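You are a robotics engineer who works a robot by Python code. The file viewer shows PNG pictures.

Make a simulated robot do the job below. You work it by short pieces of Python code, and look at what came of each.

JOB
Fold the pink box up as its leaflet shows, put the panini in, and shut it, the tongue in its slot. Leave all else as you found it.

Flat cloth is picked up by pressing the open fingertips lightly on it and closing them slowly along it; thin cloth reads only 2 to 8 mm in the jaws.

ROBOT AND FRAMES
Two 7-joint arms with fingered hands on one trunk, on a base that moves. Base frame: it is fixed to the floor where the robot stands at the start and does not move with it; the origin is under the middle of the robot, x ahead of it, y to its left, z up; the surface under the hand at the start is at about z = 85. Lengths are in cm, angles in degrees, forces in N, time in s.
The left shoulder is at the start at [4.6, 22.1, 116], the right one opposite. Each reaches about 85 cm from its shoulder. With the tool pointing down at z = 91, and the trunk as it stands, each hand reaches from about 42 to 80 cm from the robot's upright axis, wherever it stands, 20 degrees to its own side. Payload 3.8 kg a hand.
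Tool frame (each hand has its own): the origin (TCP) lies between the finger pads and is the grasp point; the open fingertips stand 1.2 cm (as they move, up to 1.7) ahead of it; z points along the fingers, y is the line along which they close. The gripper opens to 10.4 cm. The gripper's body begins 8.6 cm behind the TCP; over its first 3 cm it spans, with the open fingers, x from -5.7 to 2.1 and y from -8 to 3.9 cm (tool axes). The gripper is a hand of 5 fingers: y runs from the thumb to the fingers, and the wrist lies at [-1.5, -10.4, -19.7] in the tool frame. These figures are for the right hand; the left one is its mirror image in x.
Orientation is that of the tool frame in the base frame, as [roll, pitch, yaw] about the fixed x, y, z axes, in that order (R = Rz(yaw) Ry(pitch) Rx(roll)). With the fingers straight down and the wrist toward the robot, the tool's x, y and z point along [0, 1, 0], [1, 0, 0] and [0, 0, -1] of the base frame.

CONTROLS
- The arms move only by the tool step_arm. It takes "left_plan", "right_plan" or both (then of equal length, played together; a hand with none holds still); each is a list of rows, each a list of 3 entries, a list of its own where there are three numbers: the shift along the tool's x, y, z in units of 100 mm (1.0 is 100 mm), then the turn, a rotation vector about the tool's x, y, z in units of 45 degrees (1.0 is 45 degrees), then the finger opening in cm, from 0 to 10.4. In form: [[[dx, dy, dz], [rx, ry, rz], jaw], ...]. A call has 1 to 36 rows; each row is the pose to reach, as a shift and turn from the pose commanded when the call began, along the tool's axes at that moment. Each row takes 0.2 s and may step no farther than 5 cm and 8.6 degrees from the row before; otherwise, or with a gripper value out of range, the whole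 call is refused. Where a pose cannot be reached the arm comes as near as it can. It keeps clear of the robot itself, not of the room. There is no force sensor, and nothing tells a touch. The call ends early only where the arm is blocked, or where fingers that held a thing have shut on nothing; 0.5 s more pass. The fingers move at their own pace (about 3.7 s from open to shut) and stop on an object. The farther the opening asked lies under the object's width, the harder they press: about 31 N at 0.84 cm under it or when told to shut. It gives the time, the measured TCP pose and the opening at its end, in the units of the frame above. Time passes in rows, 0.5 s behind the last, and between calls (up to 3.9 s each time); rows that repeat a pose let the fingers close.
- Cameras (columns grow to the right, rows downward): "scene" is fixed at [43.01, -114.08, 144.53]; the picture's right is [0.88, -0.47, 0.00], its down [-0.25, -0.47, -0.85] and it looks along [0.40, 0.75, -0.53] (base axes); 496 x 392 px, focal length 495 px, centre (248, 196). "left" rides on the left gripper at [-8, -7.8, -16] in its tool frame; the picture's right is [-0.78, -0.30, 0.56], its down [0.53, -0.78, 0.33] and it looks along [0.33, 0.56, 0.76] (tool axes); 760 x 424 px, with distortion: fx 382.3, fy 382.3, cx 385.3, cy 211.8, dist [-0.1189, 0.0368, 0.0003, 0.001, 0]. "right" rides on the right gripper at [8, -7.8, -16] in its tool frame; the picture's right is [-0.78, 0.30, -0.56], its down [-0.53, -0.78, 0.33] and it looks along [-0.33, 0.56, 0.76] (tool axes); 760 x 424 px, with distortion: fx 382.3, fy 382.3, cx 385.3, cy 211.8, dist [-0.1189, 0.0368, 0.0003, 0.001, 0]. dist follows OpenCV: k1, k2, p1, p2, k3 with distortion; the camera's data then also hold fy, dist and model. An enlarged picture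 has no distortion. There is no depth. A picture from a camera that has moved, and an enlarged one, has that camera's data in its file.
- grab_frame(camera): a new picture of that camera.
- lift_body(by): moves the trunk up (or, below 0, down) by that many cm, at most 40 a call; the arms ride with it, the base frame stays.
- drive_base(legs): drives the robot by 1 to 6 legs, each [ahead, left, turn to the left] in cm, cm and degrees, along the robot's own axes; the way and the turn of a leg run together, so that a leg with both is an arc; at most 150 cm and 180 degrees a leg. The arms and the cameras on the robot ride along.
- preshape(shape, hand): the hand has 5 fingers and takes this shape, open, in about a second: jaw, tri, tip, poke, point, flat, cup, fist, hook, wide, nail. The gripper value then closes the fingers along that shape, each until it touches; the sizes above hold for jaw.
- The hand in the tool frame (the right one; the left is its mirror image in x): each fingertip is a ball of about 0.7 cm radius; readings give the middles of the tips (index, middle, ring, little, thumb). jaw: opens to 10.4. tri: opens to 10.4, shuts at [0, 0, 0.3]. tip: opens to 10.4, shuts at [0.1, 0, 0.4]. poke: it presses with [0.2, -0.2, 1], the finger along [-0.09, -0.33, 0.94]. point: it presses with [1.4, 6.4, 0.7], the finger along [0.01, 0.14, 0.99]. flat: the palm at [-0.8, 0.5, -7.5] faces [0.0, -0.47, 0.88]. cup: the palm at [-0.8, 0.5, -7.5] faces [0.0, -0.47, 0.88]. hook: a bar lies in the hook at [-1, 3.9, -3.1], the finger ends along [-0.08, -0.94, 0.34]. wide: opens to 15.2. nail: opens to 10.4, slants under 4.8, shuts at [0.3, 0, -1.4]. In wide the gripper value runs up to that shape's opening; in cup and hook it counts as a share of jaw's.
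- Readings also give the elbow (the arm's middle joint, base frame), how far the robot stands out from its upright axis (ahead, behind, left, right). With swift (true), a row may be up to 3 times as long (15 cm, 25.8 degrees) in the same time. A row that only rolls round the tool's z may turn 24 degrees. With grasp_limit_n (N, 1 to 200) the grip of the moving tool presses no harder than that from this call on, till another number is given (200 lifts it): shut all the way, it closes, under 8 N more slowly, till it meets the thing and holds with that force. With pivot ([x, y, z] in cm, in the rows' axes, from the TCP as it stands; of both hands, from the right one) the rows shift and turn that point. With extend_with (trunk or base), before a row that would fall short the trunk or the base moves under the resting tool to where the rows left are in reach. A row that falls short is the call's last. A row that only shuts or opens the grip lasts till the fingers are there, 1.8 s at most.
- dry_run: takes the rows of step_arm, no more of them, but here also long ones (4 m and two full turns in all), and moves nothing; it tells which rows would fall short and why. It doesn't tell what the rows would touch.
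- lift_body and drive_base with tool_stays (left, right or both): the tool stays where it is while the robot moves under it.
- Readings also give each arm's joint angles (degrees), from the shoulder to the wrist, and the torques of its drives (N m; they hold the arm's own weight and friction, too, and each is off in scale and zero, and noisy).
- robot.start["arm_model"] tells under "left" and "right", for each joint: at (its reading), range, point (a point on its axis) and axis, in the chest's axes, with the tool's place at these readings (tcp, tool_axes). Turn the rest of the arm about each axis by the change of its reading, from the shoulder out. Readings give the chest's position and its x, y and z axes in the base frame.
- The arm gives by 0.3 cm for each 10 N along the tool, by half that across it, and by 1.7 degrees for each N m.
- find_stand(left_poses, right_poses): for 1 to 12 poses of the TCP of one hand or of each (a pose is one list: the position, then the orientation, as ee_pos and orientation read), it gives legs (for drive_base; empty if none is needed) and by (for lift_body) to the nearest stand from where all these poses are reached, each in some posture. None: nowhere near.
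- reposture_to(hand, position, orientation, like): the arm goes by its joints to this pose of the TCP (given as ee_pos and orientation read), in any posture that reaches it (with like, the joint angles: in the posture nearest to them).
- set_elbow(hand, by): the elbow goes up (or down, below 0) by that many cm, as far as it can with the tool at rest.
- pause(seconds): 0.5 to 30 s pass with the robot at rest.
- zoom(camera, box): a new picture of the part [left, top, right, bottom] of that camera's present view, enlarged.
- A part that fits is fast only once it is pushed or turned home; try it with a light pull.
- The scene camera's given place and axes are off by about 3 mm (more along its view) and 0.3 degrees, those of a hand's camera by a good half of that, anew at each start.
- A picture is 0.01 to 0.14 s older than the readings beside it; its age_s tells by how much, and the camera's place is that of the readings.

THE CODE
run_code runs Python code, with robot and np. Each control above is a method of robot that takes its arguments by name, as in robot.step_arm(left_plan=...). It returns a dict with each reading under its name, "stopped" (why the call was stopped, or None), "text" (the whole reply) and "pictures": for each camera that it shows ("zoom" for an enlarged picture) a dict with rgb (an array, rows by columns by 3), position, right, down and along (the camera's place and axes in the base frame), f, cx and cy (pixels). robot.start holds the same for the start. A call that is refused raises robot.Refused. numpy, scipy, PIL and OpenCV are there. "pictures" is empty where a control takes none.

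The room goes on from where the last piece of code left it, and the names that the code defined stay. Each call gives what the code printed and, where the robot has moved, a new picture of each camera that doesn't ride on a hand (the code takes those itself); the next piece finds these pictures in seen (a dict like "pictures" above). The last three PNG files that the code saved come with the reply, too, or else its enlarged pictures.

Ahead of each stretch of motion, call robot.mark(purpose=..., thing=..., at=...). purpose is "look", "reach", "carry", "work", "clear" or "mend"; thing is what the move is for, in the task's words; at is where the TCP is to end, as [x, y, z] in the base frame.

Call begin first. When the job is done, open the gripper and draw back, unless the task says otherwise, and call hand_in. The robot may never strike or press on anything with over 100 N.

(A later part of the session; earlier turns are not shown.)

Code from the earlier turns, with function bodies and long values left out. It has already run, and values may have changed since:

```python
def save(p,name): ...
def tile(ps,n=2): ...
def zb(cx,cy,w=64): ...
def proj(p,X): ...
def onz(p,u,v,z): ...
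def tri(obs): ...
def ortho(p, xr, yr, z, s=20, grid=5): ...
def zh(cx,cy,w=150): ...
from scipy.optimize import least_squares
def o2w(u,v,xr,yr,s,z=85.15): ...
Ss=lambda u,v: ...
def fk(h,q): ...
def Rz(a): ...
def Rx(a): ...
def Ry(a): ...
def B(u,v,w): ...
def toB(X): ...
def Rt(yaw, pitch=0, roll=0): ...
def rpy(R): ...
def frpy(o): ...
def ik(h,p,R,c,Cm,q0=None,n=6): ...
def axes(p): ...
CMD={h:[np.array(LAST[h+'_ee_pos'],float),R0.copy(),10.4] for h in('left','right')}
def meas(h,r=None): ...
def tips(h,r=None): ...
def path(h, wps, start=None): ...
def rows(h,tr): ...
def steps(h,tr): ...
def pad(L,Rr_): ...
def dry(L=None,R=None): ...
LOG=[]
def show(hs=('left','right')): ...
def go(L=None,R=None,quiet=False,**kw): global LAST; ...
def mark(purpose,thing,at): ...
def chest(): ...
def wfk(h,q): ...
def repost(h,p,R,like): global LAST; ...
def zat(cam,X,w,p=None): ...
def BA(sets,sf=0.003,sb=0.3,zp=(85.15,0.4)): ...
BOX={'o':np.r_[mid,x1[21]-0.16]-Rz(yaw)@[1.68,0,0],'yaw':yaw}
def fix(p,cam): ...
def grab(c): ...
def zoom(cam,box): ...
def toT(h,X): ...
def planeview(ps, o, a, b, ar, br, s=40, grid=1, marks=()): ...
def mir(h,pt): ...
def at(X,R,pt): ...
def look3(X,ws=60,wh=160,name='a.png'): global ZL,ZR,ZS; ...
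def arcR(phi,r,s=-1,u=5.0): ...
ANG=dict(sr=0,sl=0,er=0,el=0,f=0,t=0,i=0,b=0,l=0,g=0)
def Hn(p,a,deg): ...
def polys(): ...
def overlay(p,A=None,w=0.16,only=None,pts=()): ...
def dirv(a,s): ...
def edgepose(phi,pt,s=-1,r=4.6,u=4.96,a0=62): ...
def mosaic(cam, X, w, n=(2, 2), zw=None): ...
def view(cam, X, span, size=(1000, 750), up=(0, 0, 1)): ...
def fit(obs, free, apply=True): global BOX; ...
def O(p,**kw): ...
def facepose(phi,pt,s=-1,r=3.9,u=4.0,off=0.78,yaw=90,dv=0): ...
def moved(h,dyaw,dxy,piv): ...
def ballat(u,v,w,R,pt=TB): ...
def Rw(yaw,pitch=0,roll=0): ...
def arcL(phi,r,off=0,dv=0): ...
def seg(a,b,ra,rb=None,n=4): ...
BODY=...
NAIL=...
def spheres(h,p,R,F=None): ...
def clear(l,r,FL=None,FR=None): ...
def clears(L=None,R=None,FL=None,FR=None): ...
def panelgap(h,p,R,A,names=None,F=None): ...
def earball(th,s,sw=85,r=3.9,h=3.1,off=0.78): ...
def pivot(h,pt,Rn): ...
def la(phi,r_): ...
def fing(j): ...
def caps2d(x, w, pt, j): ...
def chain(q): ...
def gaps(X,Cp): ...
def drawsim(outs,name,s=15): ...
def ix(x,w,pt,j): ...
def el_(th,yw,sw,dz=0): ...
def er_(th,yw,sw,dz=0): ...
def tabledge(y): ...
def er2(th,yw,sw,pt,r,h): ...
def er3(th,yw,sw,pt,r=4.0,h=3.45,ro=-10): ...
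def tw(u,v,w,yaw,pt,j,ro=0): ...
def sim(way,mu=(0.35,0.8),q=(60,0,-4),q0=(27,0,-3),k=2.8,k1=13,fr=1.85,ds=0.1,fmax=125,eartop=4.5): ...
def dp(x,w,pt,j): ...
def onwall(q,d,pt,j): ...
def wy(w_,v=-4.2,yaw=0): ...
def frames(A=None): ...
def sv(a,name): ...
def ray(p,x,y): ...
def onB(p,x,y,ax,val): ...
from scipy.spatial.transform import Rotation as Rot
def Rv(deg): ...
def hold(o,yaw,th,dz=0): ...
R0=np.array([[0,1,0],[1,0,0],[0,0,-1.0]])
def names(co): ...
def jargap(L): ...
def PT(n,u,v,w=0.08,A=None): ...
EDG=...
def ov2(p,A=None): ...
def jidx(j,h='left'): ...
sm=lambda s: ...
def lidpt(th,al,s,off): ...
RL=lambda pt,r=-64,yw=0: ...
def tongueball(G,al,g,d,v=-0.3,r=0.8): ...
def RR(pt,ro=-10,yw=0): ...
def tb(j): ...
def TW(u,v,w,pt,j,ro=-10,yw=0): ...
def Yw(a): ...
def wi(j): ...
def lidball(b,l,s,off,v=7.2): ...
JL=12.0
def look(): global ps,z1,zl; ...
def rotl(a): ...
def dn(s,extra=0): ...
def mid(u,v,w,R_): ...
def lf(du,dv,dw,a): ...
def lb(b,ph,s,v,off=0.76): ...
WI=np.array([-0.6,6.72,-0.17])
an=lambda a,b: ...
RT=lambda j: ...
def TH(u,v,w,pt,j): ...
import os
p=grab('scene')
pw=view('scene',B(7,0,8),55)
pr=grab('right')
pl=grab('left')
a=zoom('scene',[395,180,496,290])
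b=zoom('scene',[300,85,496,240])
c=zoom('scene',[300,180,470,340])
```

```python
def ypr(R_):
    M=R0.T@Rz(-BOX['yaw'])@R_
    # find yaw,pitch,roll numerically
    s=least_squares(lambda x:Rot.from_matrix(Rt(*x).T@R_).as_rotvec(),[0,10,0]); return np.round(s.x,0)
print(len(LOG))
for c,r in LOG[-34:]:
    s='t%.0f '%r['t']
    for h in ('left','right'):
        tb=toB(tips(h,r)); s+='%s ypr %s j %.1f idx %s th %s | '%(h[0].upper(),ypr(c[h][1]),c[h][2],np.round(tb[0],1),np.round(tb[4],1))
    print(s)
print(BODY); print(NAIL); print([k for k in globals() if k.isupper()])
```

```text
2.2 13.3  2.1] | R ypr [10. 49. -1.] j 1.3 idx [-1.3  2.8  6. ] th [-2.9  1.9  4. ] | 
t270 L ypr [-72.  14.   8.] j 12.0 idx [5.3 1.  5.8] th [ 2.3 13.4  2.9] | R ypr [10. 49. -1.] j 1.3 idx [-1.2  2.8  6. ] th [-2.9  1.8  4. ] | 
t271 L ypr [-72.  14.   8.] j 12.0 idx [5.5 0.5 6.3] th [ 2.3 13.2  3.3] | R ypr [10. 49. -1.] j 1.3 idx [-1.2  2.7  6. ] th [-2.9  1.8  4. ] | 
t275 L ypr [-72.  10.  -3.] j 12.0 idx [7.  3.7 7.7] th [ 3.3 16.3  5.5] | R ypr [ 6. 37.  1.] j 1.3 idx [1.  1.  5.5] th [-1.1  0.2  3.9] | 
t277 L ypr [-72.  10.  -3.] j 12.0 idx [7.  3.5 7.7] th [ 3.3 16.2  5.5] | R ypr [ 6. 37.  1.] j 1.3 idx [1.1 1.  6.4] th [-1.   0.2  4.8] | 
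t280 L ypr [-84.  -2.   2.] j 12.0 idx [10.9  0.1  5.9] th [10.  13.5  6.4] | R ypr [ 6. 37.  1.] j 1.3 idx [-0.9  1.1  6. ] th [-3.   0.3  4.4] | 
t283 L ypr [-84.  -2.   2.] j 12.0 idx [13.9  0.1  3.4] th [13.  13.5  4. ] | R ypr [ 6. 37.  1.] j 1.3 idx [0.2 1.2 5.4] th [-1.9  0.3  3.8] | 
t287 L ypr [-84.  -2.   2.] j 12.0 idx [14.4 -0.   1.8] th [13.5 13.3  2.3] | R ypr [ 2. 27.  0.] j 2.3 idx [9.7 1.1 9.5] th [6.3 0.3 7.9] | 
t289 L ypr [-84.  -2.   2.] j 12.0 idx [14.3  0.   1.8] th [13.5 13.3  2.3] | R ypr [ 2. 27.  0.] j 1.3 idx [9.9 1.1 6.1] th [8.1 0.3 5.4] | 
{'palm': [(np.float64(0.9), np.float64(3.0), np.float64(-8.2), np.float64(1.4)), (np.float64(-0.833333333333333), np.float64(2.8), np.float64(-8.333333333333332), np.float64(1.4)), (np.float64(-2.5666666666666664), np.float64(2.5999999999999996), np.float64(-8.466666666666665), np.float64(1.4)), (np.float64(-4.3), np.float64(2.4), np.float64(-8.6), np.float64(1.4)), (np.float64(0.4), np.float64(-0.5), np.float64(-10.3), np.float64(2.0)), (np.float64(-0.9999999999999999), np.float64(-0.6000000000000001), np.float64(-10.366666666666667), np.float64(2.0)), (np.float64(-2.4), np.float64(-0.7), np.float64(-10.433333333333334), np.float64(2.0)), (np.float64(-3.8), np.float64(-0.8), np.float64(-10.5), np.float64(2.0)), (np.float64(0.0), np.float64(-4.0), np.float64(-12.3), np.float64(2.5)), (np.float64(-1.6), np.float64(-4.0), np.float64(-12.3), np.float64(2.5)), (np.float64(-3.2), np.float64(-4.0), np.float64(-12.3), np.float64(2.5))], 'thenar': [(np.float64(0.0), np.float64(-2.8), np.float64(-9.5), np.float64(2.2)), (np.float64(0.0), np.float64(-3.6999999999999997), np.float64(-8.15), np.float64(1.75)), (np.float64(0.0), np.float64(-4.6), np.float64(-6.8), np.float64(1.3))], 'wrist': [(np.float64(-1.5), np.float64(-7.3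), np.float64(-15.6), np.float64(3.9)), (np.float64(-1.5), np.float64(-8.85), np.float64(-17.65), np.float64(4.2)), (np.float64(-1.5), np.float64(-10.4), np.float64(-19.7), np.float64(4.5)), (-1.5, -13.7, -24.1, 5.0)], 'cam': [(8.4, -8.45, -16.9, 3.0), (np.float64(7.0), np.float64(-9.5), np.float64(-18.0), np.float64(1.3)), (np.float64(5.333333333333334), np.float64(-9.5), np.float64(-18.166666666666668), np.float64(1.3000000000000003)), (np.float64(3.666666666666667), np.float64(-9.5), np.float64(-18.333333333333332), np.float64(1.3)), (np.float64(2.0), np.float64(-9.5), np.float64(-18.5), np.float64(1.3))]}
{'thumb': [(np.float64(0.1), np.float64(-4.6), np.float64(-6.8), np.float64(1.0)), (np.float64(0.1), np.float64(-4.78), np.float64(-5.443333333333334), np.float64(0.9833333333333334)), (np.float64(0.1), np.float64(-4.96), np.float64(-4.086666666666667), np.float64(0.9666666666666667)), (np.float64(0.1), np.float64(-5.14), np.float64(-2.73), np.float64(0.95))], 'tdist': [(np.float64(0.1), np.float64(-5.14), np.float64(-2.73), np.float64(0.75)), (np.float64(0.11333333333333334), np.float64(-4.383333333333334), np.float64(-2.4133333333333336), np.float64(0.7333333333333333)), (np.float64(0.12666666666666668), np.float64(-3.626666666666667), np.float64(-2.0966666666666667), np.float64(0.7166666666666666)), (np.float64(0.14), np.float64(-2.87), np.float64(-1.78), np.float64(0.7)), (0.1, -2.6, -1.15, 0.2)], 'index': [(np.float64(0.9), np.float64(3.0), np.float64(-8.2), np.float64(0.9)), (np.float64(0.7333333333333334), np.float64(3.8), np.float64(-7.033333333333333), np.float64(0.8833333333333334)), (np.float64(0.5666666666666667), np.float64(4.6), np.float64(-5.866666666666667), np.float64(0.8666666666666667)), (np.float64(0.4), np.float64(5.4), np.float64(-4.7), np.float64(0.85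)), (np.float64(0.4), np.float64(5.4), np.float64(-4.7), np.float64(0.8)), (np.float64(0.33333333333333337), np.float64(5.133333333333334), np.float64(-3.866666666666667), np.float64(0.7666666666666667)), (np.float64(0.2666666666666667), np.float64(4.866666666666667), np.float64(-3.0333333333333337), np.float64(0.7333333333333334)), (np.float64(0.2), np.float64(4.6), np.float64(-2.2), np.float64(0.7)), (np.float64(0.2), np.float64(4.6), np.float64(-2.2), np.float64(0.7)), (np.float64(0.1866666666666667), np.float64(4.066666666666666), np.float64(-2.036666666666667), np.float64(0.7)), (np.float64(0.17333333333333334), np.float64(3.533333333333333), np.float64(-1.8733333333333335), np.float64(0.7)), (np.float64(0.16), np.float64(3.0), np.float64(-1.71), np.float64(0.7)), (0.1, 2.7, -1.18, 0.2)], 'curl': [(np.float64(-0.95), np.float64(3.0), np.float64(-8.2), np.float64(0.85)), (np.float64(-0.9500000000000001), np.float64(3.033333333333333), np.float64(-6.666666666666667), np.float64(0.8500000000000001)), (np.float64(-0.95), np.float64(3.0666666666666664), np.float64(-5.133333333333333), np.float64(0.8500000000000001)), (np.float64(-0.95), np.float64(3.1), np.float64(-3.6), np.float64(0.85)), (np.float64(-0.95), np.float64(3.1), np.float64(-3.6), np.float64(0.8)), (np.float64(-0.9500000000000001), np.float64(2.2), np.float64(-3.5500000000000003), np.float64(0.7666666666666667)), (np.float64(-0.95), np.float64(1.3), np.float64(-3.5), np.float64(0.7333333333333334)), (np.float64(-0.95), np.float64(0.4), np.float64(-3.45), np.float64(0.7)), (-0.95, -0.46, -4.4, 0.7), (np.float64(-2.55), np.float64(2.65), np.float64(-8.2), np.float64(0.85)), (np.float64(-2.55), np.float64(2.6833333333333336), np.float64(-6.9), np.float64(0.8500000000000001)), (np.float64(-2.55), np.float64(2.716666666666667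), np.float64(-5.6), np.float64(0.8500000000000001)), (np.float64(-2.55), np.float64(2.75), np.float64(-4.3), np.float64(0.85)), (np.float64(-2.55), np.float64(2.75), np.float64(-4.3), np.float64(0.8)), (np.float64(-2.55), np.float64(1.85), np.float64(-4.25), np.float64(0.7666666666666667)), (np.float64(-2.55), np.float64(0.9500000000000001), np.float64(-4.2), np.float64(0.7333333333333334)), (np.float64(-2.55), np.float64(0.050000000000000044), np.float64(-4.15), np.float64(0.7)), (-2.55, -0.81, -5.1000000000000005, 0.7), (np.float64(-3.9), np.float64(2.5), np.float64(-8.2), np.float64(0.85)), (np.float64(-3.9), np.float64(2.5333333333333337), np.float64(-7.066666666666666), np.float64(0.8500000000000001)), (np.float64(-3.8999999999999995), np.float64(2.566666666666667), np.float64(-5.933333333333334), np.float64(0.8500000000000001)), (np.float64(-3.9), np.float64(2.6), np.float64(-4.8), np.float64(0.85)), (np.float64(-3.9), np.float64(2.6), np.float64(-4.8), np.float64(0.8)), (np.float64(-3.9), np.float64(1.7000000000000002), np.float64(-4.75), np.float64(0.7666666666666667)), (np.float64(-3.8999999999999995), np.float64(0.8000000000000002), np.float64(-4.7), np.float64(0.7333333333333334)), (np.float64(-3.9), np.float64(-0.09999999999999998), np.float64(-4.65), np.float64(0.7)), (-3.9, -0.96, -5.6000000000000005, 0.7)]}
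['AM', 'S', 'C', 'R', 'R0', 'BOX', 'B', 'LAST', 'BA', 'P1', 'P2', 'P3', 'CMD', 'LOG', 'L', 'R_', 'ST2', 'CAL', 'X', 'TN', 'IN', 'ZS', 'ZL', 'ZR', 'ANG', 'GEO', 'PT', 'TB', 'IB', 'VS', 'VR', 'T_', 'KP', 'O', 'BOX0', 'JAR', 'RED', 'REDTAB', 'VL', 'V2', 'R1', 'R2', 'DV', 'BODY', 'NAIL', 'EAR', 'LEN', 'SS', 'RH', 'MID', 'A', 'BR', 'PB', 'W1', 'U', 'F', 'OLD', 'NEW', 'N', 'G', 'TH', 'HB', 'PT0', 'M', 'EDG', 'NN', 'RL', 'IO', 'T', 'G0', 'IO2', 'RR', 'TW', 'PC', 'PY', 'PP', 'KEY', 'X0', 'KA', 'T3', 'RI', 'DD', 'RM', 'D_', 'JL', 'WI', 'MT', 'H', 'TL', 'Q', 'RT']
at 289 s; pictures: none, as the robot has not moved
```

```python
for c,r in LOG[-30:-6]:
    s='t%.0f '%r['t']
    for h in ('left','right'):
        tb=toB(tips(h,r)); f=lambda a:','.join('%.1f'%x for x in a)
        s+='%s %s j%.1f i %s t %s|'%(h[0].upper(),','.join('%d'%x for x in ypr(c[h][1])),c[h][2],f(tb[0]),f(tb[4]))
    print(s)
```

```text
t199 L -24,0,-64 j0.0 i 15.4,-0.5,9.4 t 14.5,0.6,9.2|R 14,25,0 j10.4 i 12.6,-9.3,15.8 t 2.2,-11.9,11.0|
t206 L -24,0,-64 j0.0 i 15.3,-0.4,9.4 t 14.5,0.7,9.1|R 14,25,0 j10.4 i 10.2,-6.5,14.3 t -0.2,-9.2,9.5|
t216 L -24,0,-64 j0.0 i 15.3,-0.6,9.6 t 14.4,0.4,9.3|R 14,25,0 j9.4 i 9.4,-6.0,12.3 t 0.0,-8.3,7.9|
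t220 L -24,0,-64 j0.0 i 19.3,-1.7,9.6 t 18.4,-0.6,9.2|R -42,34,-8 j4.4 i 3.2,0.4,8.2 t -0.8,3.3,4.9|
t223 L -24,0,-64 j0.0 i 19.4,-1.6,9.3 t 18.6,-0.6,9.1|R -37,-1,-10 j1.6 i 4.4,0.0,3.8 t 2.0,1.7,4.0|
t225 L -24,0,-64 j0.0 i 19.4,-1.6,9.3 t 18.5,-0.6,9.1|R -35,-8,-10 j1.6 i 4.3,0.1,3.1 t 1.8,1.9,3.5|
t226 L -24,0,-64 j0.0 i 19.4,-1.6,9.3 t 18.5,-0.6,9.1|R -35,-8,-10 j1.2 i 4.2,0.0,2.9 t 1.9,1.6,3.4|
t228 L -24,0,-64 j0.0 i 19.4,-1.7,9.2 t 18.6,-0.6,9.0|R -35,-8,-10 j1.2 i 4.3,0.1,2.8 t 2.0,1.6,3.3|
t229 L -24,0,-64 j0.0 i 19.4,-1.6,9.5 t 18.5,-0.6,9.3|R -37,2,-10 j1.7 i 4.2,0.2,3.5 t 1.8,1.9,3.6|
t234 L -37,0,-50 j14.6 i 22.8,3.7,8.1 t 10.3,13.7,7.7|R -25,0,0 j9.4 i -10.9,-29.7,8.3 t -20.5,-25.3,8.3|
t240 L -37,0,-50 j14.6 i 22.9,3.7,8.1 t 10.3,13.7,7.8|R -25,-3,0 j5.0 i -12.0,-28.6,2.5 t -18.4,-26.3,3.0|
t244 L -37,0,-50 j14.6 i 22.9,3.7,8.1 t 10.3,13.7,7.7|R -35,-3,0 j4.4 i 11.7,-3.7,7.9 t 5.8,-0.4,8.4|
t247 L -37,0,-50 j14.6 i 22.8,3.7,8.1 t 10.3,13.7,7.7|R -35,-3,0 j6.2 i 12.1,-3.6,1.6 t 5.3,0.3,2.2|
t252 L -87,13,-9 j10.0 i 10.1,4.8,7.8 t 10.0,16.0,5.4|R -16,0,40 j6.3 i 3.8,-18.5,10.5 t -3.9,-17.0,10.3|
t256 L -79,15,-12 j10.0 i 10.2,2.8,12.2 t 8.1,13.8,9.3|R 2,45,0 j1.3 i -6.6,3.8,3.4 t -8.4,3.2,1.7|
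t259 L -73,14,-11 j12.0 i 6.8,0.3,11.0 t 3.2,12.8,7.7|R 10,45,0 j1.3 i -1.4,3.0,3.4 t -3.2,2.0,1.6|
t261 L -71,14,-10 j12.0 i 4.7,0.9,7.8 t 0.5,13.1,4.7|R 10,45,0 j1.3 i -1.4,2.9,3.4 t -3.2,2.0,1.6|
t262 L -71,14,-10 j12.0 i 5.6,0.8,7.1 t 1.4,13.0,3.8|R 10,45,0 j1.3 i -1.4,2.9,3.4 t -3.2,2.0,1.6|
t264 L -71,14,-10 j12.0 i 5.7,0.6,7.1 t 1.4,13.0,3.8|R 10,49,-1 j1.3 i -0.6,2.6,5.4 t -2.3,1.7,3.5|
t266 L -71,17,-2 j12.0 i 5.6,0.5,6.6 t 1.7,12.8,2.6|R 10,49,-1 j1.3 i -0.3,2.6,5.6 t -2.0,1.7,3.6|
t268 L -72,14,8 j12.0 i 5.3,0.6,5.6 t 2.2,13.3,2.3|R 10,49,-1 j1.3 i -1.2,2.8,6.0 t -2.9,1.9,4.0|
t269 L -72,14,8 j12.0 i 5.3,0.6,5.5 t 2.2,13.3,2.1|R 10,49,-1 j1.3 i -1.3,2.8,6.0 t -2.9,1.9,4.0|
t270 L -72,14,8 j12.0 i 5.3,1.0,5.8 t 2.3,13.4,2.9|R 10,49,-1 j1.3 i -1.2,2.8,6.0 t -2.9,1.8,4.0|
t271 L -72,14,8 j12.0 i 5.5,0.5,6.3 t 2.3,13.2,3.3|R 10,49,-1 j1.3 i -1.2,2.7,6.0 t -2.9,1.8,4.0|
at 289 s; pictures: none, as the robot has not moved
```

```python
def seg(a,b,n=4): return [tuple(np.array(a)+(np.array(b)-np.array(a))*t) for t in np.linspace(0,1,n)]
def FJ(j):
    F={}
    for k,(x,dz) in dict(i=(0.7,0),m=(-1.0,0.1),r=(-2.7,-0.3),l=(-4.3,-1.9)).items():
        pip=(x,3.2+0.29*j,-3.9-0.12*j+dz*0.6,0.9); dip=(x,2.2+0.42*j,-1.5-0.08*j+dz,0.8); tip=(x,j/2+0.7,0.3+dz-max(0,j-10)*0.25,0.75)
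        F[k]=seg((x,3,-8.2,0.95),pip)+seg(pip,dip)+seg(dip,tip)
    F['th']=seg((0,-4.6,-6.8,1.3),(0,-2.6-0.33*j,-2.6,0.95))+seg((0,-2.6-0.33*j,-2.6,0.95),(0,-j/2-0.72,0.3,0.75))
    return F
def clr(L=None,R=None):
    d,n=pad(L,R); o=[]
    for i in range(n):
        l=d['left'][i] if 'left' in d else CMD['left']; r=d['right'][i] if 'right' in d else CMD['right']
        o.append(clear(l,r,FJ(l[2]),FJ(r[2]))+(i,))
    print('hand-hand',min(o),[x[0] for x in o])
def LI(u,v,w,R_): return B(u,v,w)-R_@WI,R_,JL
print(toB(CMD['left'][0]+CMD['left'][1]@WI), toB(CMD['right'][0]+CMD['right'][1]@RT(CMD['right'][2])))
Rr1=path('right',[(2,*TH(7.31,0.3,5.3,27,1.8)),(2,*TH(6.85,0.3,5.85,27,2.2)),(2,*TH(6.55,0.3,6.7,27,2.3)),(2,*TH(5.6,0.3,7.9,28,2.6)),(7,*TH(-0.6,0.2,6.9,43,6.0)),(3,*TH(-1.6,0.1,5.2,50,7.6)),(4,*TH(-1.0,0.0,3.9,54,9.0))])
Ro2=Rt(-84,-2,-10)
Ll1=[tuple(CMD['left'])]*20+path('left',[(6,*LI(14.5,0.1,4.1,Rt(-84,-2,-2))),(6,*LI(16.8,0.1,4.3,Ro2))])
d=dry(Ll1,Rr1); clr(Ll1,Rr1); print('jar',jargap(Ll1))
```

```text
[14.27 -0.    1.68] [7.77 0.3  5.03]
left 32 rows, max step [0.5 1.3]
right 32 rows, max step [0.8 2.3]
every row is in reach
left fingertips at the last pose, as now bent (base frame): [[72.3, -14.3, 89.6], [73.7, -13.3, 89.2], [75.0, -12.3, 89.2], [76.4, -10.8, 91.0], [64.3, -3.7, 90.1]]
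right fingertips at the last pose, as now bent (base frame): [[60.4, -21.8, 94.2], [61.5, -23.1, 94.4], [62.1, -24.8, 94.3], [62.3, -26.4, 95.1], [59.8, -23.0, 92.8]]
hand-hand (1.5, 'palm', 'i', 0) [1.5, 1.5, 1.5, 1.5, 1.6, 1.8, 2.2, 2.6, 3.1, 3.7, 4.3, 5.0, 5.7, 6.4, 6.9, 7.2, 7.4, 7.6, 7.4, 7.2, 7.0, 6.9, 6.9, 7.0, 7.1, 7.2, 7.7, 8.3, 8.9, 9.6, 10.1, 10.6]
jar 7.7669043692547275
at 289 s; pictures: scene
```

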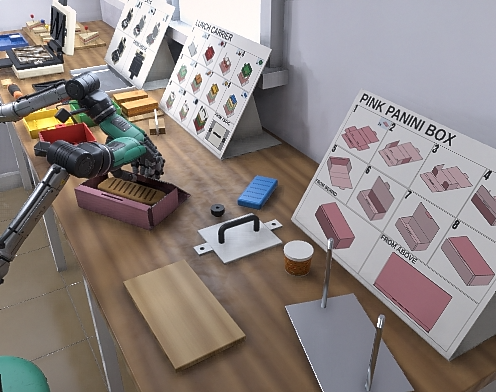

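```python
mark('work','lid and tongue creases of the pink box',CMD['right'][0])
LAST=robot.pause(seconds=2.0)
mark('reach','front wall of the pink box',Rr1[-1][0])
r=go(Ll1,Rr1)
ps=view('scene',B(7,-2,6),28); sv(ps,'a.png')
pr=grab('right'); pl=grab('left')
sv(np.vstack([np.asarray(pl['rgb']),np.asarray(pr['rgb'])]),'c.png')
```

```text
t 298.9
left box [16.49  6.96  4.16] err [-0.21  0.11 -0.1 ] rot [-0.11  0.1  -0.08] w 12.2
   idx [-0.66  6.6  -0.19] th [-0.01 -6.69 -0.3 ] | box idx [16.54  0.32  4.24] th [15.86 13.61  4.68]
   q [ 52.6  22.6 -34.3  86.1  60.9 -81.3 -12.2] tq [14.79  0.87  5.59  4.86  0.4   0.6   0.04] elb [38.58, 16.74, 98.39]
right box [1.94 0.01 8.3 ] err [ 0.12 -0.09  0.  ] rot [-0.    0.08 -0.18] w 9.12
   idx [0.79 5.18 0.45] th [ 0.03 -5.22  0.3 ] | box idx [ 5.32  0.94 12.22] th [-0.88 -0.07  3.9 ]
   q [ -6.4  29.2 -12.1 128.9  54.4 -17.  -27.8] tq [ 5.87  2.99  2.79  6.78  0.32  1.2  -0.05] elb [14.15, -51.27, 90.04]
at 299 s; pictures: scene, a.png, c.png
```

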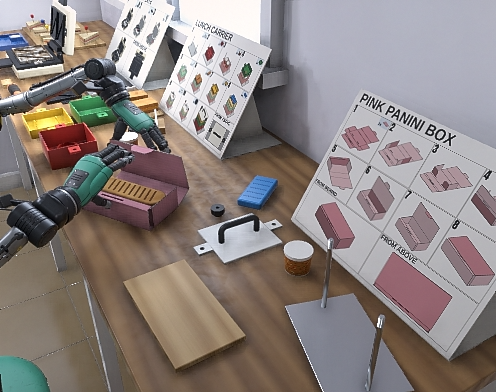

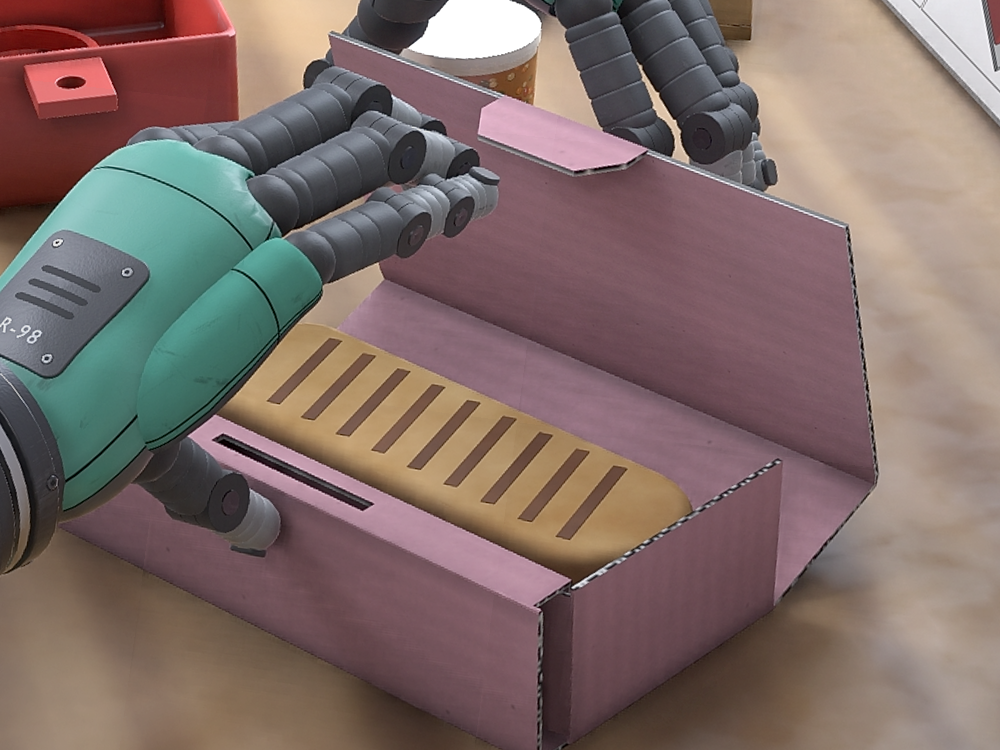

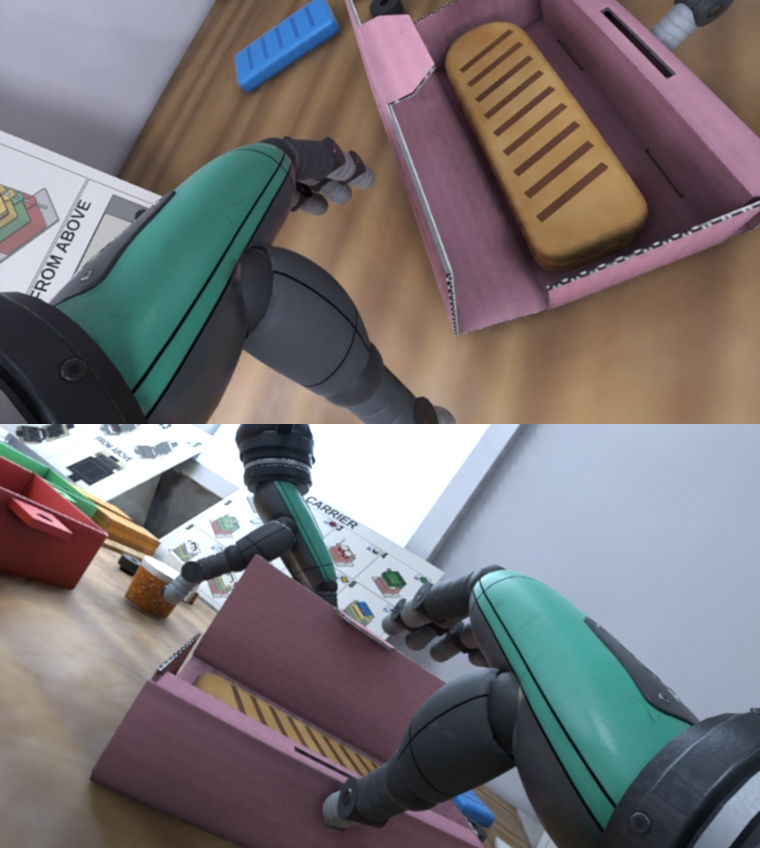

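```python
ANG.update(b=30,l=80,g=85)
obs=[(ps,'b',(15.3,-9.65,0.08),(875,484)),(ps,'l',(24.96,-9.65,0.08),(849,226)),(ps,'l',(24.96,9.65,0.08),(330,33)),
(ps,'g',(27.16,-1.79,0.08),(576,173)),(ps,'g',(27.16,1.79,0.08),(479,137)),(ps,'g',(24.96,-2.68,0.08),(645,150)),
(ps,'sr',(10.32,-14.4,0.08),(779,461)),(ps,'f',(-4.64,-9.64,0.08),(540,608)),(ps,'t',(-5.14,2.87,0.0),(212,440)),(ps,'t',(-5.14,-2.87,0.0),(364,511)),(ps,'t',(-5.63,-2.87,0.0),(375,504)),(ps,'b',(10.42,-9.65,0.08),(776,604))]
fit(obs,['x','y','yaw','b','l','g'],apply=False)
fit(obs,['b','l','g'])
sv(ov2(ps),'a.png')
for n,q in [('b',(15.3,0)),('l',(24.96,0)),('g',(27.16,0))]: print(n,toB(PT(n,*q)))
zl=view('left',B(10,0,8),16); sv(ov2(zl),'b.png')
```

```text
delta {'x': -0.08, 'y': -0.08, 'yaw': 1.15, 'b': -10.68, 'l': 4.2, 'g': -2.86} res [0.16 0.09 0.07 0.07 0.03 0.08 0.22 0.12 0.07 0.09 0.06 0.13]
[ 58.55 -23.95  85.31] 35.17 {'sr': 89.1, 'sl': 88.7, 'er': 88.0, 'el': 88.0, 'f': 90.5, 't': 90.0, 'i': 90.0, 'b': 19.3, 'l': 84.2, 'g': 82.1, 'px': 0.0, 'rl': 0.0, 'th': 0.0}
delta {'b': -7.57, 'l': 2.74, 'g': -3.84} res [0.26 0.16 0.2  0.11 0.04 0.07 0.22 0.17 0.07 0.05 0.02 0.19]
[ 58.64 -23.87  85.31] 34.03 {'sr': 89.1, 'sl': 88.7, 'er': 88.0, 'el': 88.0, 'f': 90.5, 't': 90.0, 'i': 90.0, 'b': 22.4, 'l': 82.7, 'g': 81.2, 'px': 0.0, 'rl': 0.0, 'th': 0.0}
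b [14.93 -0.    1.94]
l [12.4   0.   11.27]
g [10.21  0.   11.02]
at 299 s; pictures: a.png, b.png
```

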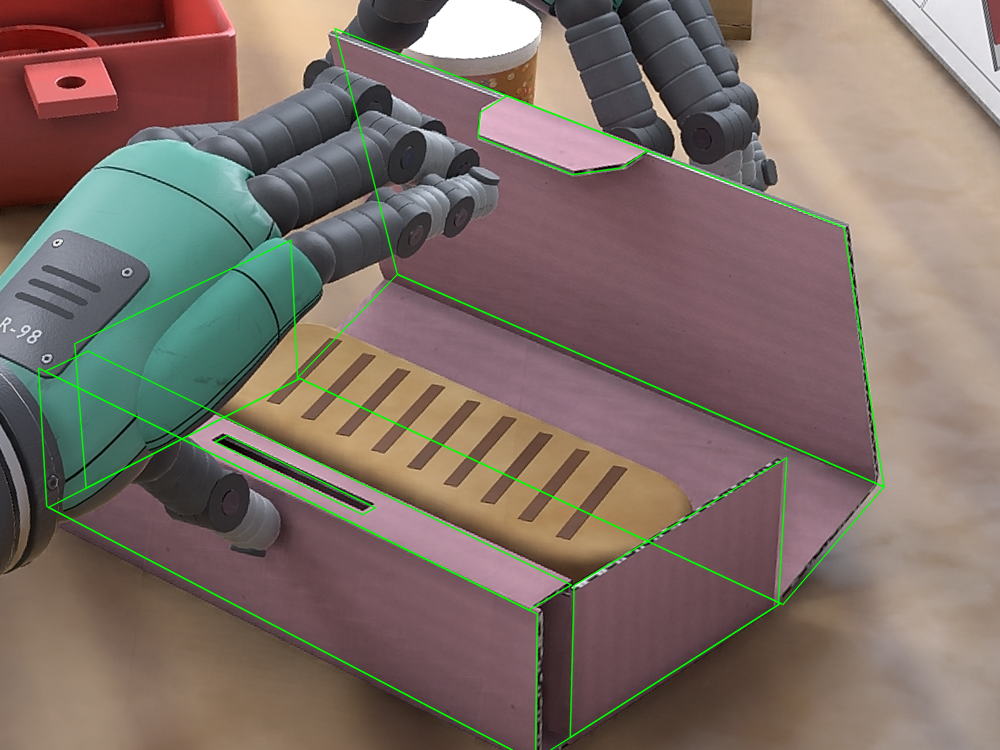

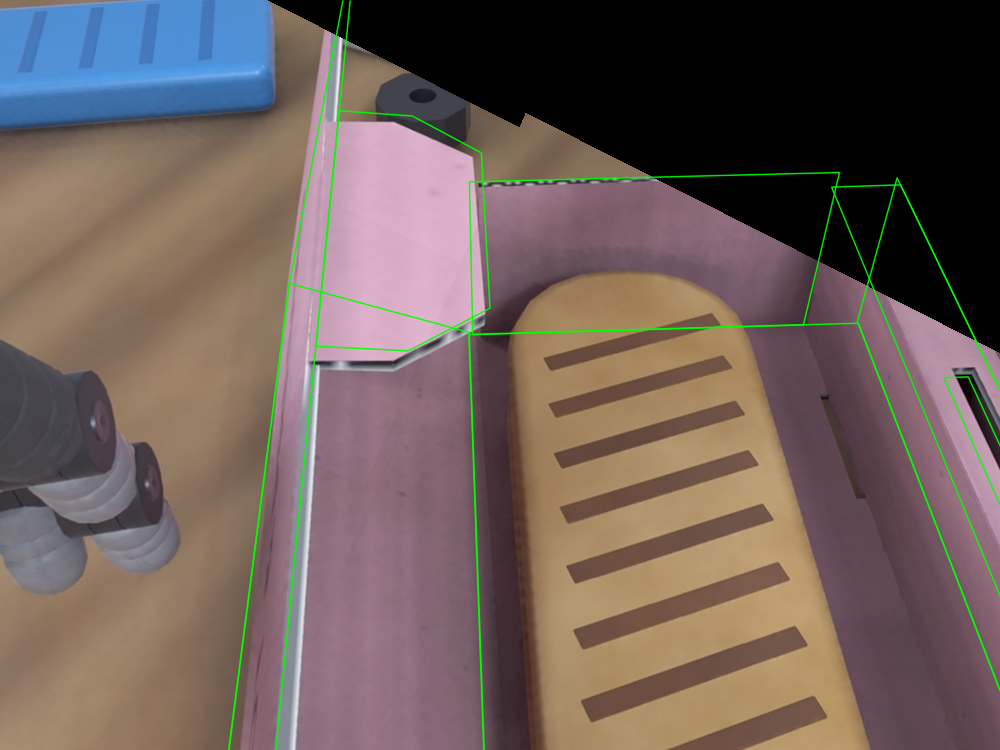

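```python
fit(obs,['x','y','yaw','b','l','g'])
ub=B(1,0,0)-B(0,0,0); vb=B(0,1,0)-B(0,0,0)
def EB(b,du,dw,R_): 
    b_=np.radians(b); return LI(10.42+4.88*np.cos(b_)+du,0,0.08+4.88*np.sin(b_)+dw,R_)
Ro2=Rt(-85,-2,-10); Ro3=Rt(-85,-2,-16)
Ll2=path('left',[(4,*LI(16.4,0,2.1,Ro2)),(3,*EB(20,0.6,-0.15,Ro2)),(3,*EB(30,0.52,-0.15,Ro2)),(2,*EB(40,0.55,-0.2,Rt(-85,-2,-13))),(2,*EB(50,0.6,-0.3,Ro3)),(2,*EB(60,0.68,-0.45,Ro3)),(2,*EB(68,0.7,-0.55,Ro3)),(3,*EB(75,0.7,-0.65,Ro3))])
d=dry(Ll2); clr(Ll2); print('jar',jargap(Ll2))
for b in (70,75,80,82,84,86,88,90):
    A_=dict(ANG,b=b); print(b,toB(PT('l',24.96,0,0.08,A_)),toB(PT('g',27.16,0,0.08,A_)))
if 'short' not in d['text']:
    mark('work','back wall of the pink box',Ll2[-1][0])
    r=go(Ll2)
    ps=view('scene',B(6,-2,5),24); sv(ps,'a.png')
    pr=grab('right'); pl=grab('left')
    sv(np.vstack([np.asarray(pl['rgb']),np.asarray(pr['rgb'])]),'c.png')
```

```text
delta {'x': -0.08, 'y': -0.08, 'yaw': 1.15, 'b': -3.12, 'l': 1.46, 'g': 0.98} res [0.16 0.09 0.07 0.07 0.03 0.08 0.22 0.12 0.07 0.09 0.06 0.13]
[ 58.55 -23.95  85.31] 35.17 {'sr': 89.1, 'sl': 88.7, 'er': 88.0, 'el': 88.0, 'f': 90.5, 't': 90.0, 'i': 90.0, 'b': 19.3, 'l': 84.2, 'g': 82.1, 'px': 0.0, 'rl': 0.0, 'th': 0.0}
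left 21 rows, max step [0.7 1.5]
every row is in reach
left fingertips at the last pose, as now bent (base frame): [[68.4, -16.8, 89.5], [69.8, -15.7, 88.9], [71.1, -14.8, 88.7], [72.6, -13.2, 90.3], [60.5, -6.1, 89.8]]
hand-hand (7.1, 'palm', 'i', 20) [10.5, 10.4, 10.4, 10.3, 10.1, 9.9, 9.7, 9.5, 9.3, 9.1, 9.0, 9.0, 8.9, 8.8, 8.5, 8.2, 7.9, 7.6, 7.4, 7.2, 7.1]
jar 7.831670135878379
70 [ 3.39 -0.    8.87] [2.17 0.   7.04]
75 [ 2.65 -0.    8.22] [ 1.6  -0.    6.29]
80 [1.97 0.   7.52] [1.09 0.   5.5 ]
82 [1.72 0.   7.22] [ 0.91 -0.    5.17]
84 [ 1.47 -0.    6.91] [ 0.73 -0.    4.84]
86 [1.24 0.   6.59] [0.57 0.   4.5 ]
88 [1.02 0.   6.27] [0.43 0.   4.15]
90 [0.81 0.   5.94] [ 0.29 -0.    3.8 ]
t 303.6
left box [12.37  6.8   4.06] err [-0.02  0.05  0.02] rot [0.12 0.2  0.06] w 12.2
   idx [-0.56  6.63 -0.18] th [-0.01 -6.69 -0.3 ] | box idx [12.38  0.14  4.15] th [11.93 13.46  4.59]
   q [ 48.5  22.5 -33.5  91.8  62.9 -82.6  -6.6] tq [13.58 -0.56  5.22  4.95  0.69  0.37 -0.04] elb [37.51, 16.59, 96.83]
right box [ 2.04 -0.02  8.32] err [ 0.1  -0.09  0.02] rot [ 0.2  -0.14 -0.15] w 9.1
   idx [0.79 5.18 0.45] th [-0.03 -5.39  0.29] | box idx [ 5.45  0.84 12.23] th [-0.91 -0.1   3.8 ]
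   q [ -6.4  29.2 -12.1 129.   54.4 -17.1 -27.8] tq [5.11 1.78 3.13 7.07 0.17 1.03 0.03] elb [14.15, -51.27, 90.04]
at 304 s; pictures: scene, a.png, c.png
```

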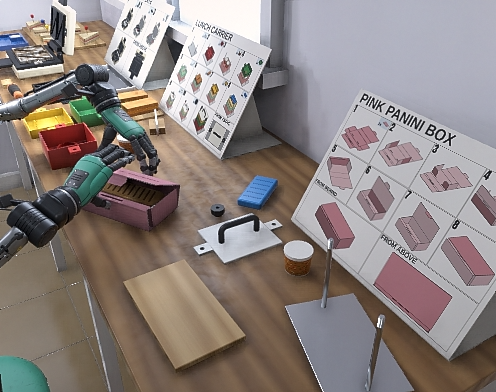

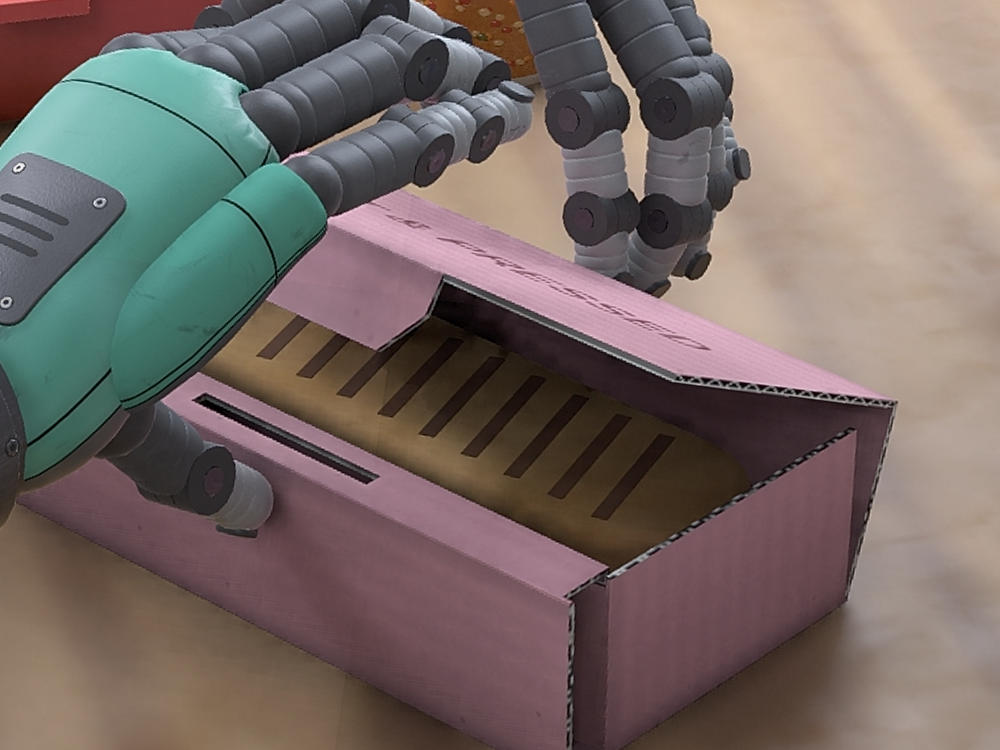

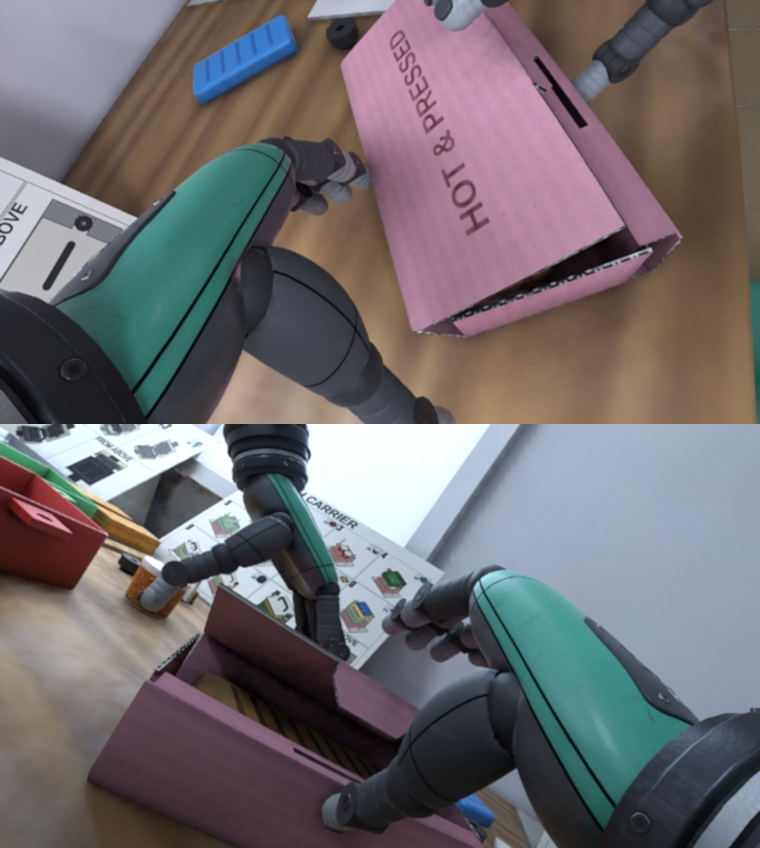

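```python
ANG.update(b=75)
obs=[(ps,'b',(15.3,-9.65,0.08),(894,404)),(ps,'l',(24.96,-9.65,0.08),(678,381)),
(ps,'g',(27.16,-1.79,0.08),(380,349)),(ps,'g',(24.96,-2.68,0.08),(443,279)),
(ps,'sr',(10.32,-14.4,0.08),(853,429)),(ps,'f',(-4.64,-9.64,0.08),(570,602)),(ps,'t',(-5.14,2.87,0.0),(192,400)),(ps,'t',(-5.14,-2.87,0.0),(366,485)),(ps,'t',(-5.63,-2.87,0.0),(380,477)),(ps,'b',(10.42,-9.65,0.08),(846,598))]
fit(obs,['x','y','yaw','b','l','g'])
for b in (ANG['b'],78,80,82,84,86,88,90):
    A_=dict(ANG,b=b); print(b,toB(PT('l',24.96,0,0.08,A_)),toB(PT('g',27.16,0,0.08,A_)))
print(toB(PT('t',-5.14,0,0)),toB(PT('t',-5.63,0,0)))
z1=view('scene',B(1.5,-1,6),8); zr=view('right',B(1.5,0,6),10); zl=view('left',B(1.5,0.5,6),10)
sv(ov2(z1),'a.png'); sv(ov2(zr),'b.png'); sv(ov2(zl),'c.png'); show()
```

```text
delta {'x': -0.19, 'y': -0.1, 'yaw': -0.44, 'b': -4.56, 'l': -1.82, 'g': 2.17} res [0.18 0.14 0.07 0.07 0.17 0.09 0.1  0.08 0.07 0.17]
[ 58.36 -24.05  85.31] 34.73 {'sr': 89.1, 'sl': 88.7, 'er': 88.0, 'el': 88.0, 'f': 90.5, 't': 90.0, 'i': 90.0, 'b': 70.4, 'l': 82.4, 'g': 84.3, 'px': 0.0, 'rl': 0.0, 'th': 0.0}
70.44438238407558 [3.46 0.   9.09] [2.27 0.   7.24]
78 [2.34 0.   8.1 ] [1.39 0.   6.11]
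80 [ 2.06 -0.    7.81] [1.19 0.   5.79]
82 [ 1.8  -0.    7.51] [1.   0.   5.46]
84 [ 1.54 -0.    7.21] [ 0.81 -0.    5.13]
86 [1.3  0.   6.89] [ 0.64 -0.    4.79]
88 [ 1.07 -0.    6.57] [0.49 0.   4.45]
90 [0.85 0.   6.24] [ 0.34 -0.    4.1 ]
[0.54 0.   4.8 ] [ 1.03 -0.    4.79]
left box [12.53  6.86  4.06] err [-0.02  0.05  0.02] rot [0.12 0.2  0.06] w 12.2
   idx [-0.56  6.63 -0.18] th [-0.01 -6.69 -0.3 ] | box idx [12.6   0.21  4.15] th [12.05 13.52  4.59]
   q [ 48.5  22.5 -33.5  91.8  62.9 -82.6  -6.6] tq [13.58 -0.56  5.22  4.95  0.69  0.37 -0.04] elb [37.51, 16.59, 96.83]
right box [ 2.26 -0.03  8.32] err [ 0.1  -0.09  0.02] rot [ 0.2  -0.14 -0.15] w 9.1
   idx [0.79 5.18 0.45] th [-0.03 -5.39  0.29] | box idx [ 5.66  0.85 12.23] th [-0.69 -0.14  3.8 ]
   q [ -6.4  29.2 -12.1 129.   54.4 -17.1 -27.8] tq [5.11 1.78 3.13 7.07 0.17 1.03 0.03] elb [14.15, -51.27, 90.04]
at 304 s; pictures: a.png, b.png, c.png
```

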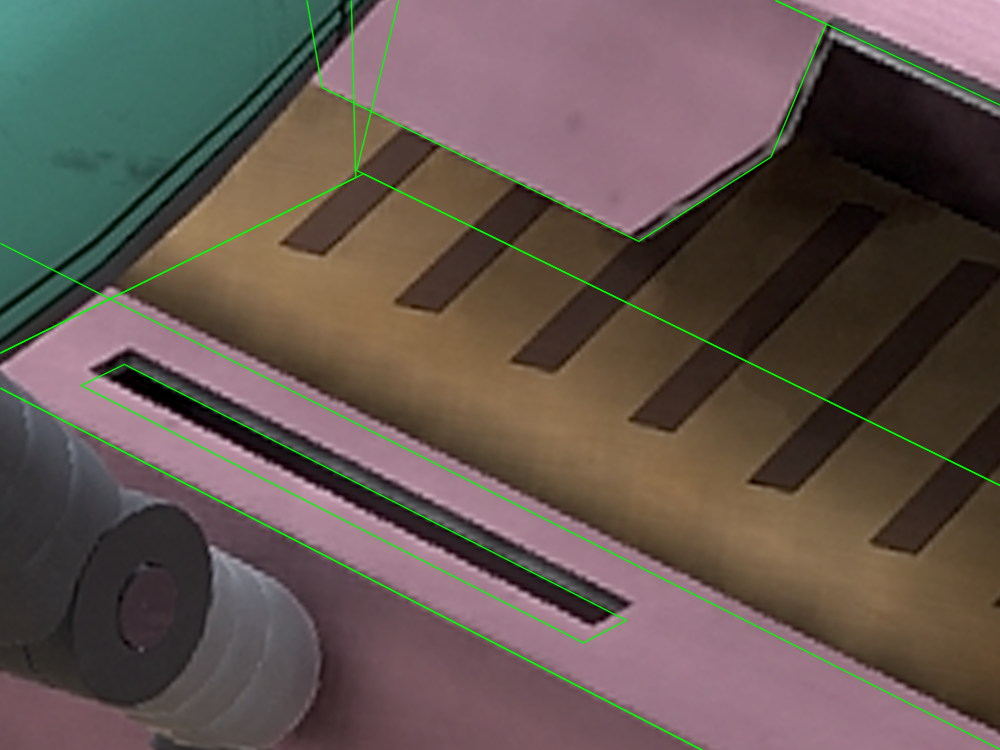

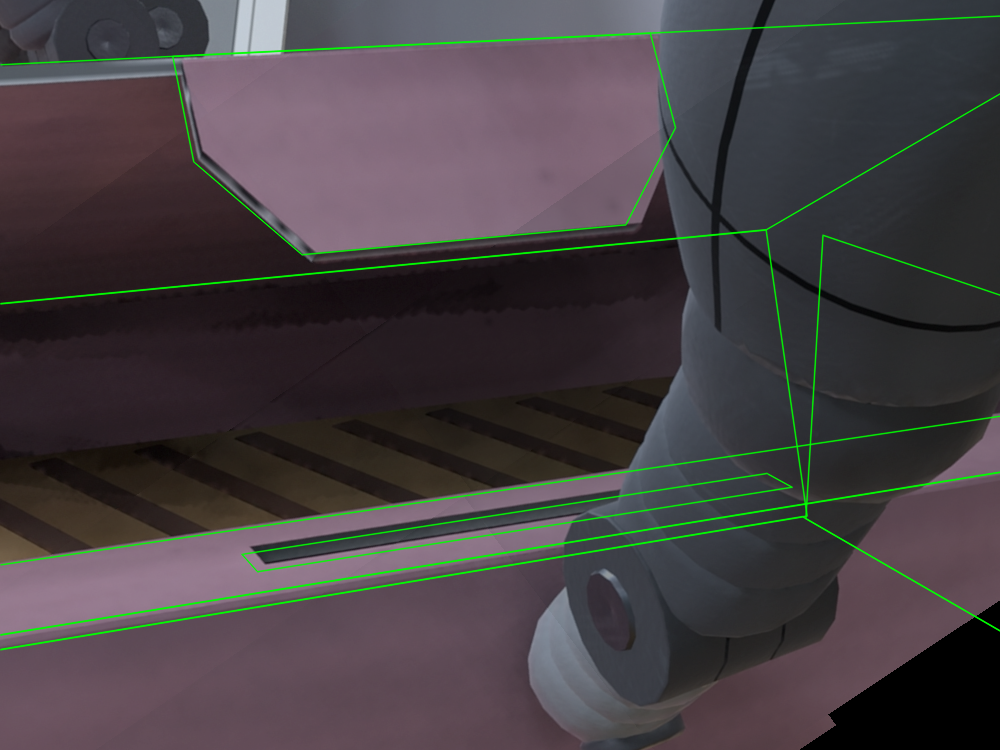

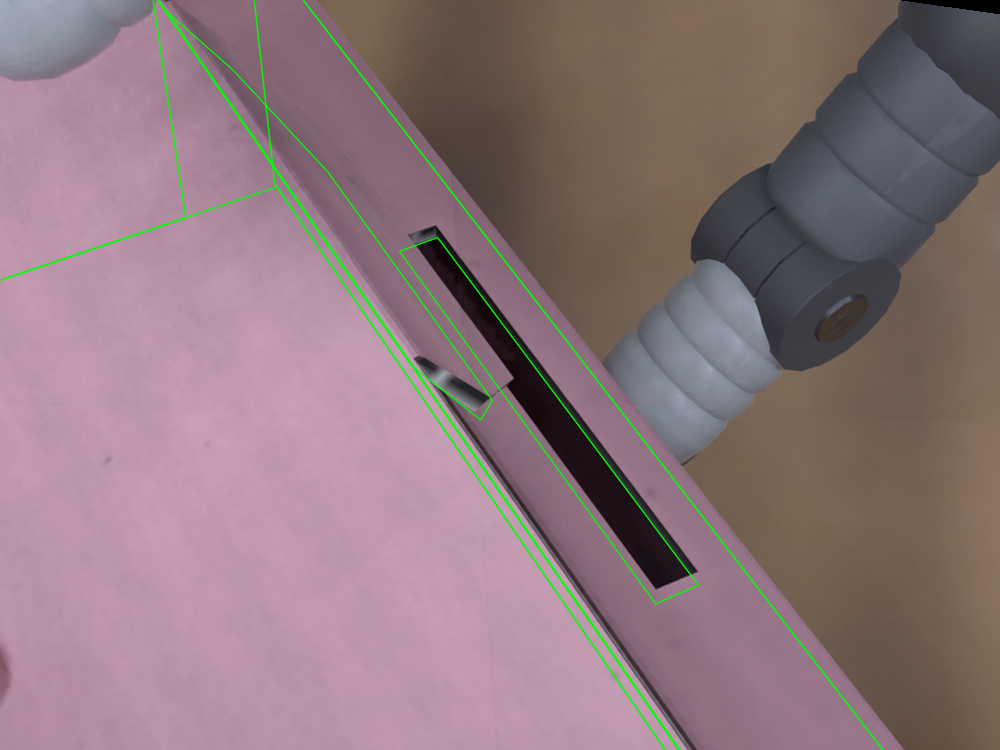

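```python
ub=B(1,0,0)-B(0,0,0); vb=B(0,1,0)-B(0,0,0)
t0=toB(CMD['right'][0]+CMD['right'][1]@RT(CMD['right'][2])); i0=toB(CMD['left'][0]+CMD['left'][1]@WI); print(t0,i0,ypr(CMD['right'][1]))
Ro3=CMD['left'][1]
Ll3=path('left',[(7,*LI(i0[0]-0.93,i0[1],i0[2]+0.2,Ro3))])
Rr3=path('right',[(11,*TH(t0[0],t0[1],t0[2],52,4.6))])
d=dry(Ll3,Rr3); clr(Ll3,Rr3)
if 'short' not in d['text']:
    mark('work','lid of the pink box',Ll3[-1][0])
    r=go(Ll3,Rr3)
    z1=view('scene',B(1.0,-1,5.6),8); zr=view('right',B(1.0,0.5,5.5),9); zl=view('left',B(1.0,0.5,5.5),9)
    sv(z1,'a.png'); sv(zr,'b.png'); sv(zl,'c.png')
```

```text
[-0.67 -0.    3.9 ] [12.6   0.07  4.14] [ 1. 54.  0.]
left 11 rows, max step [0.2 0. ]
right 11 rows, max step [0.2 0.2]
every row is in reach
left fingertips at the last pose, as now bent (base frame): [[67.7, -17.2, 89.7], [69.0, -16.3, 89.1], [70.3, -15.3, 88.9], [71.9, -13.7, 90.5], [59.7, -6.6, 90.0]]
right fingertips at the last pose, as now bent (base frame): [[61.6, -20.7, 95.6], [62.6, -22.2, 95.6], [63.4, -23.8, 95.9], [63.2, -25.8, 96.9], [56.7, -25.3, 87.3]]
hand-hand (7.2, 'i', 'm', 2) [7.2, 7.2, 7.2, 7.2, 7.2, 7.2, 7.3, 7.4, 7.6, 7.7, 7.8]
t 306.3
left box [11.59  6.81  4.28] err [-0.04 -0.    0.04] rot [0.12 0.2  0.06] w 12.26
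   idx [-0.42  6.73 -0.23] th [-0.01 -6.69 -0.3 ] | box idx [11.81  0.07  4.38] th [11.1  13.47  4.81]
   q [ 47.8  22.5 -33.8  93.9  62.4 -82.9  -5. ] tq [13.73 -0.22  5.11  5.39  0.75  0.48  0.03] elb [37.06, 16.6, 96.68]
right box [1.1  0.06 6.39] err [ 0.15  0.01 -0.07] rot [ 0.1  -0.2   0.28] w 5.02
   idx [0.61 3.16 0.39] th [ 0.03 -3.04  0.36] | box idx [3.34 0.74 8.64] th [-0.49  0.05  3.78]
   q [ -8.9  31.7 -11.6 129.   57.1 -16.1 -29.5] tq [5.37 3.13 2.98 7.16 0.37 1.26 0.03] elb [13.21, -52.1, 90.91]
at 307 s; pictures: scene, a.png, b.png, c.png
```

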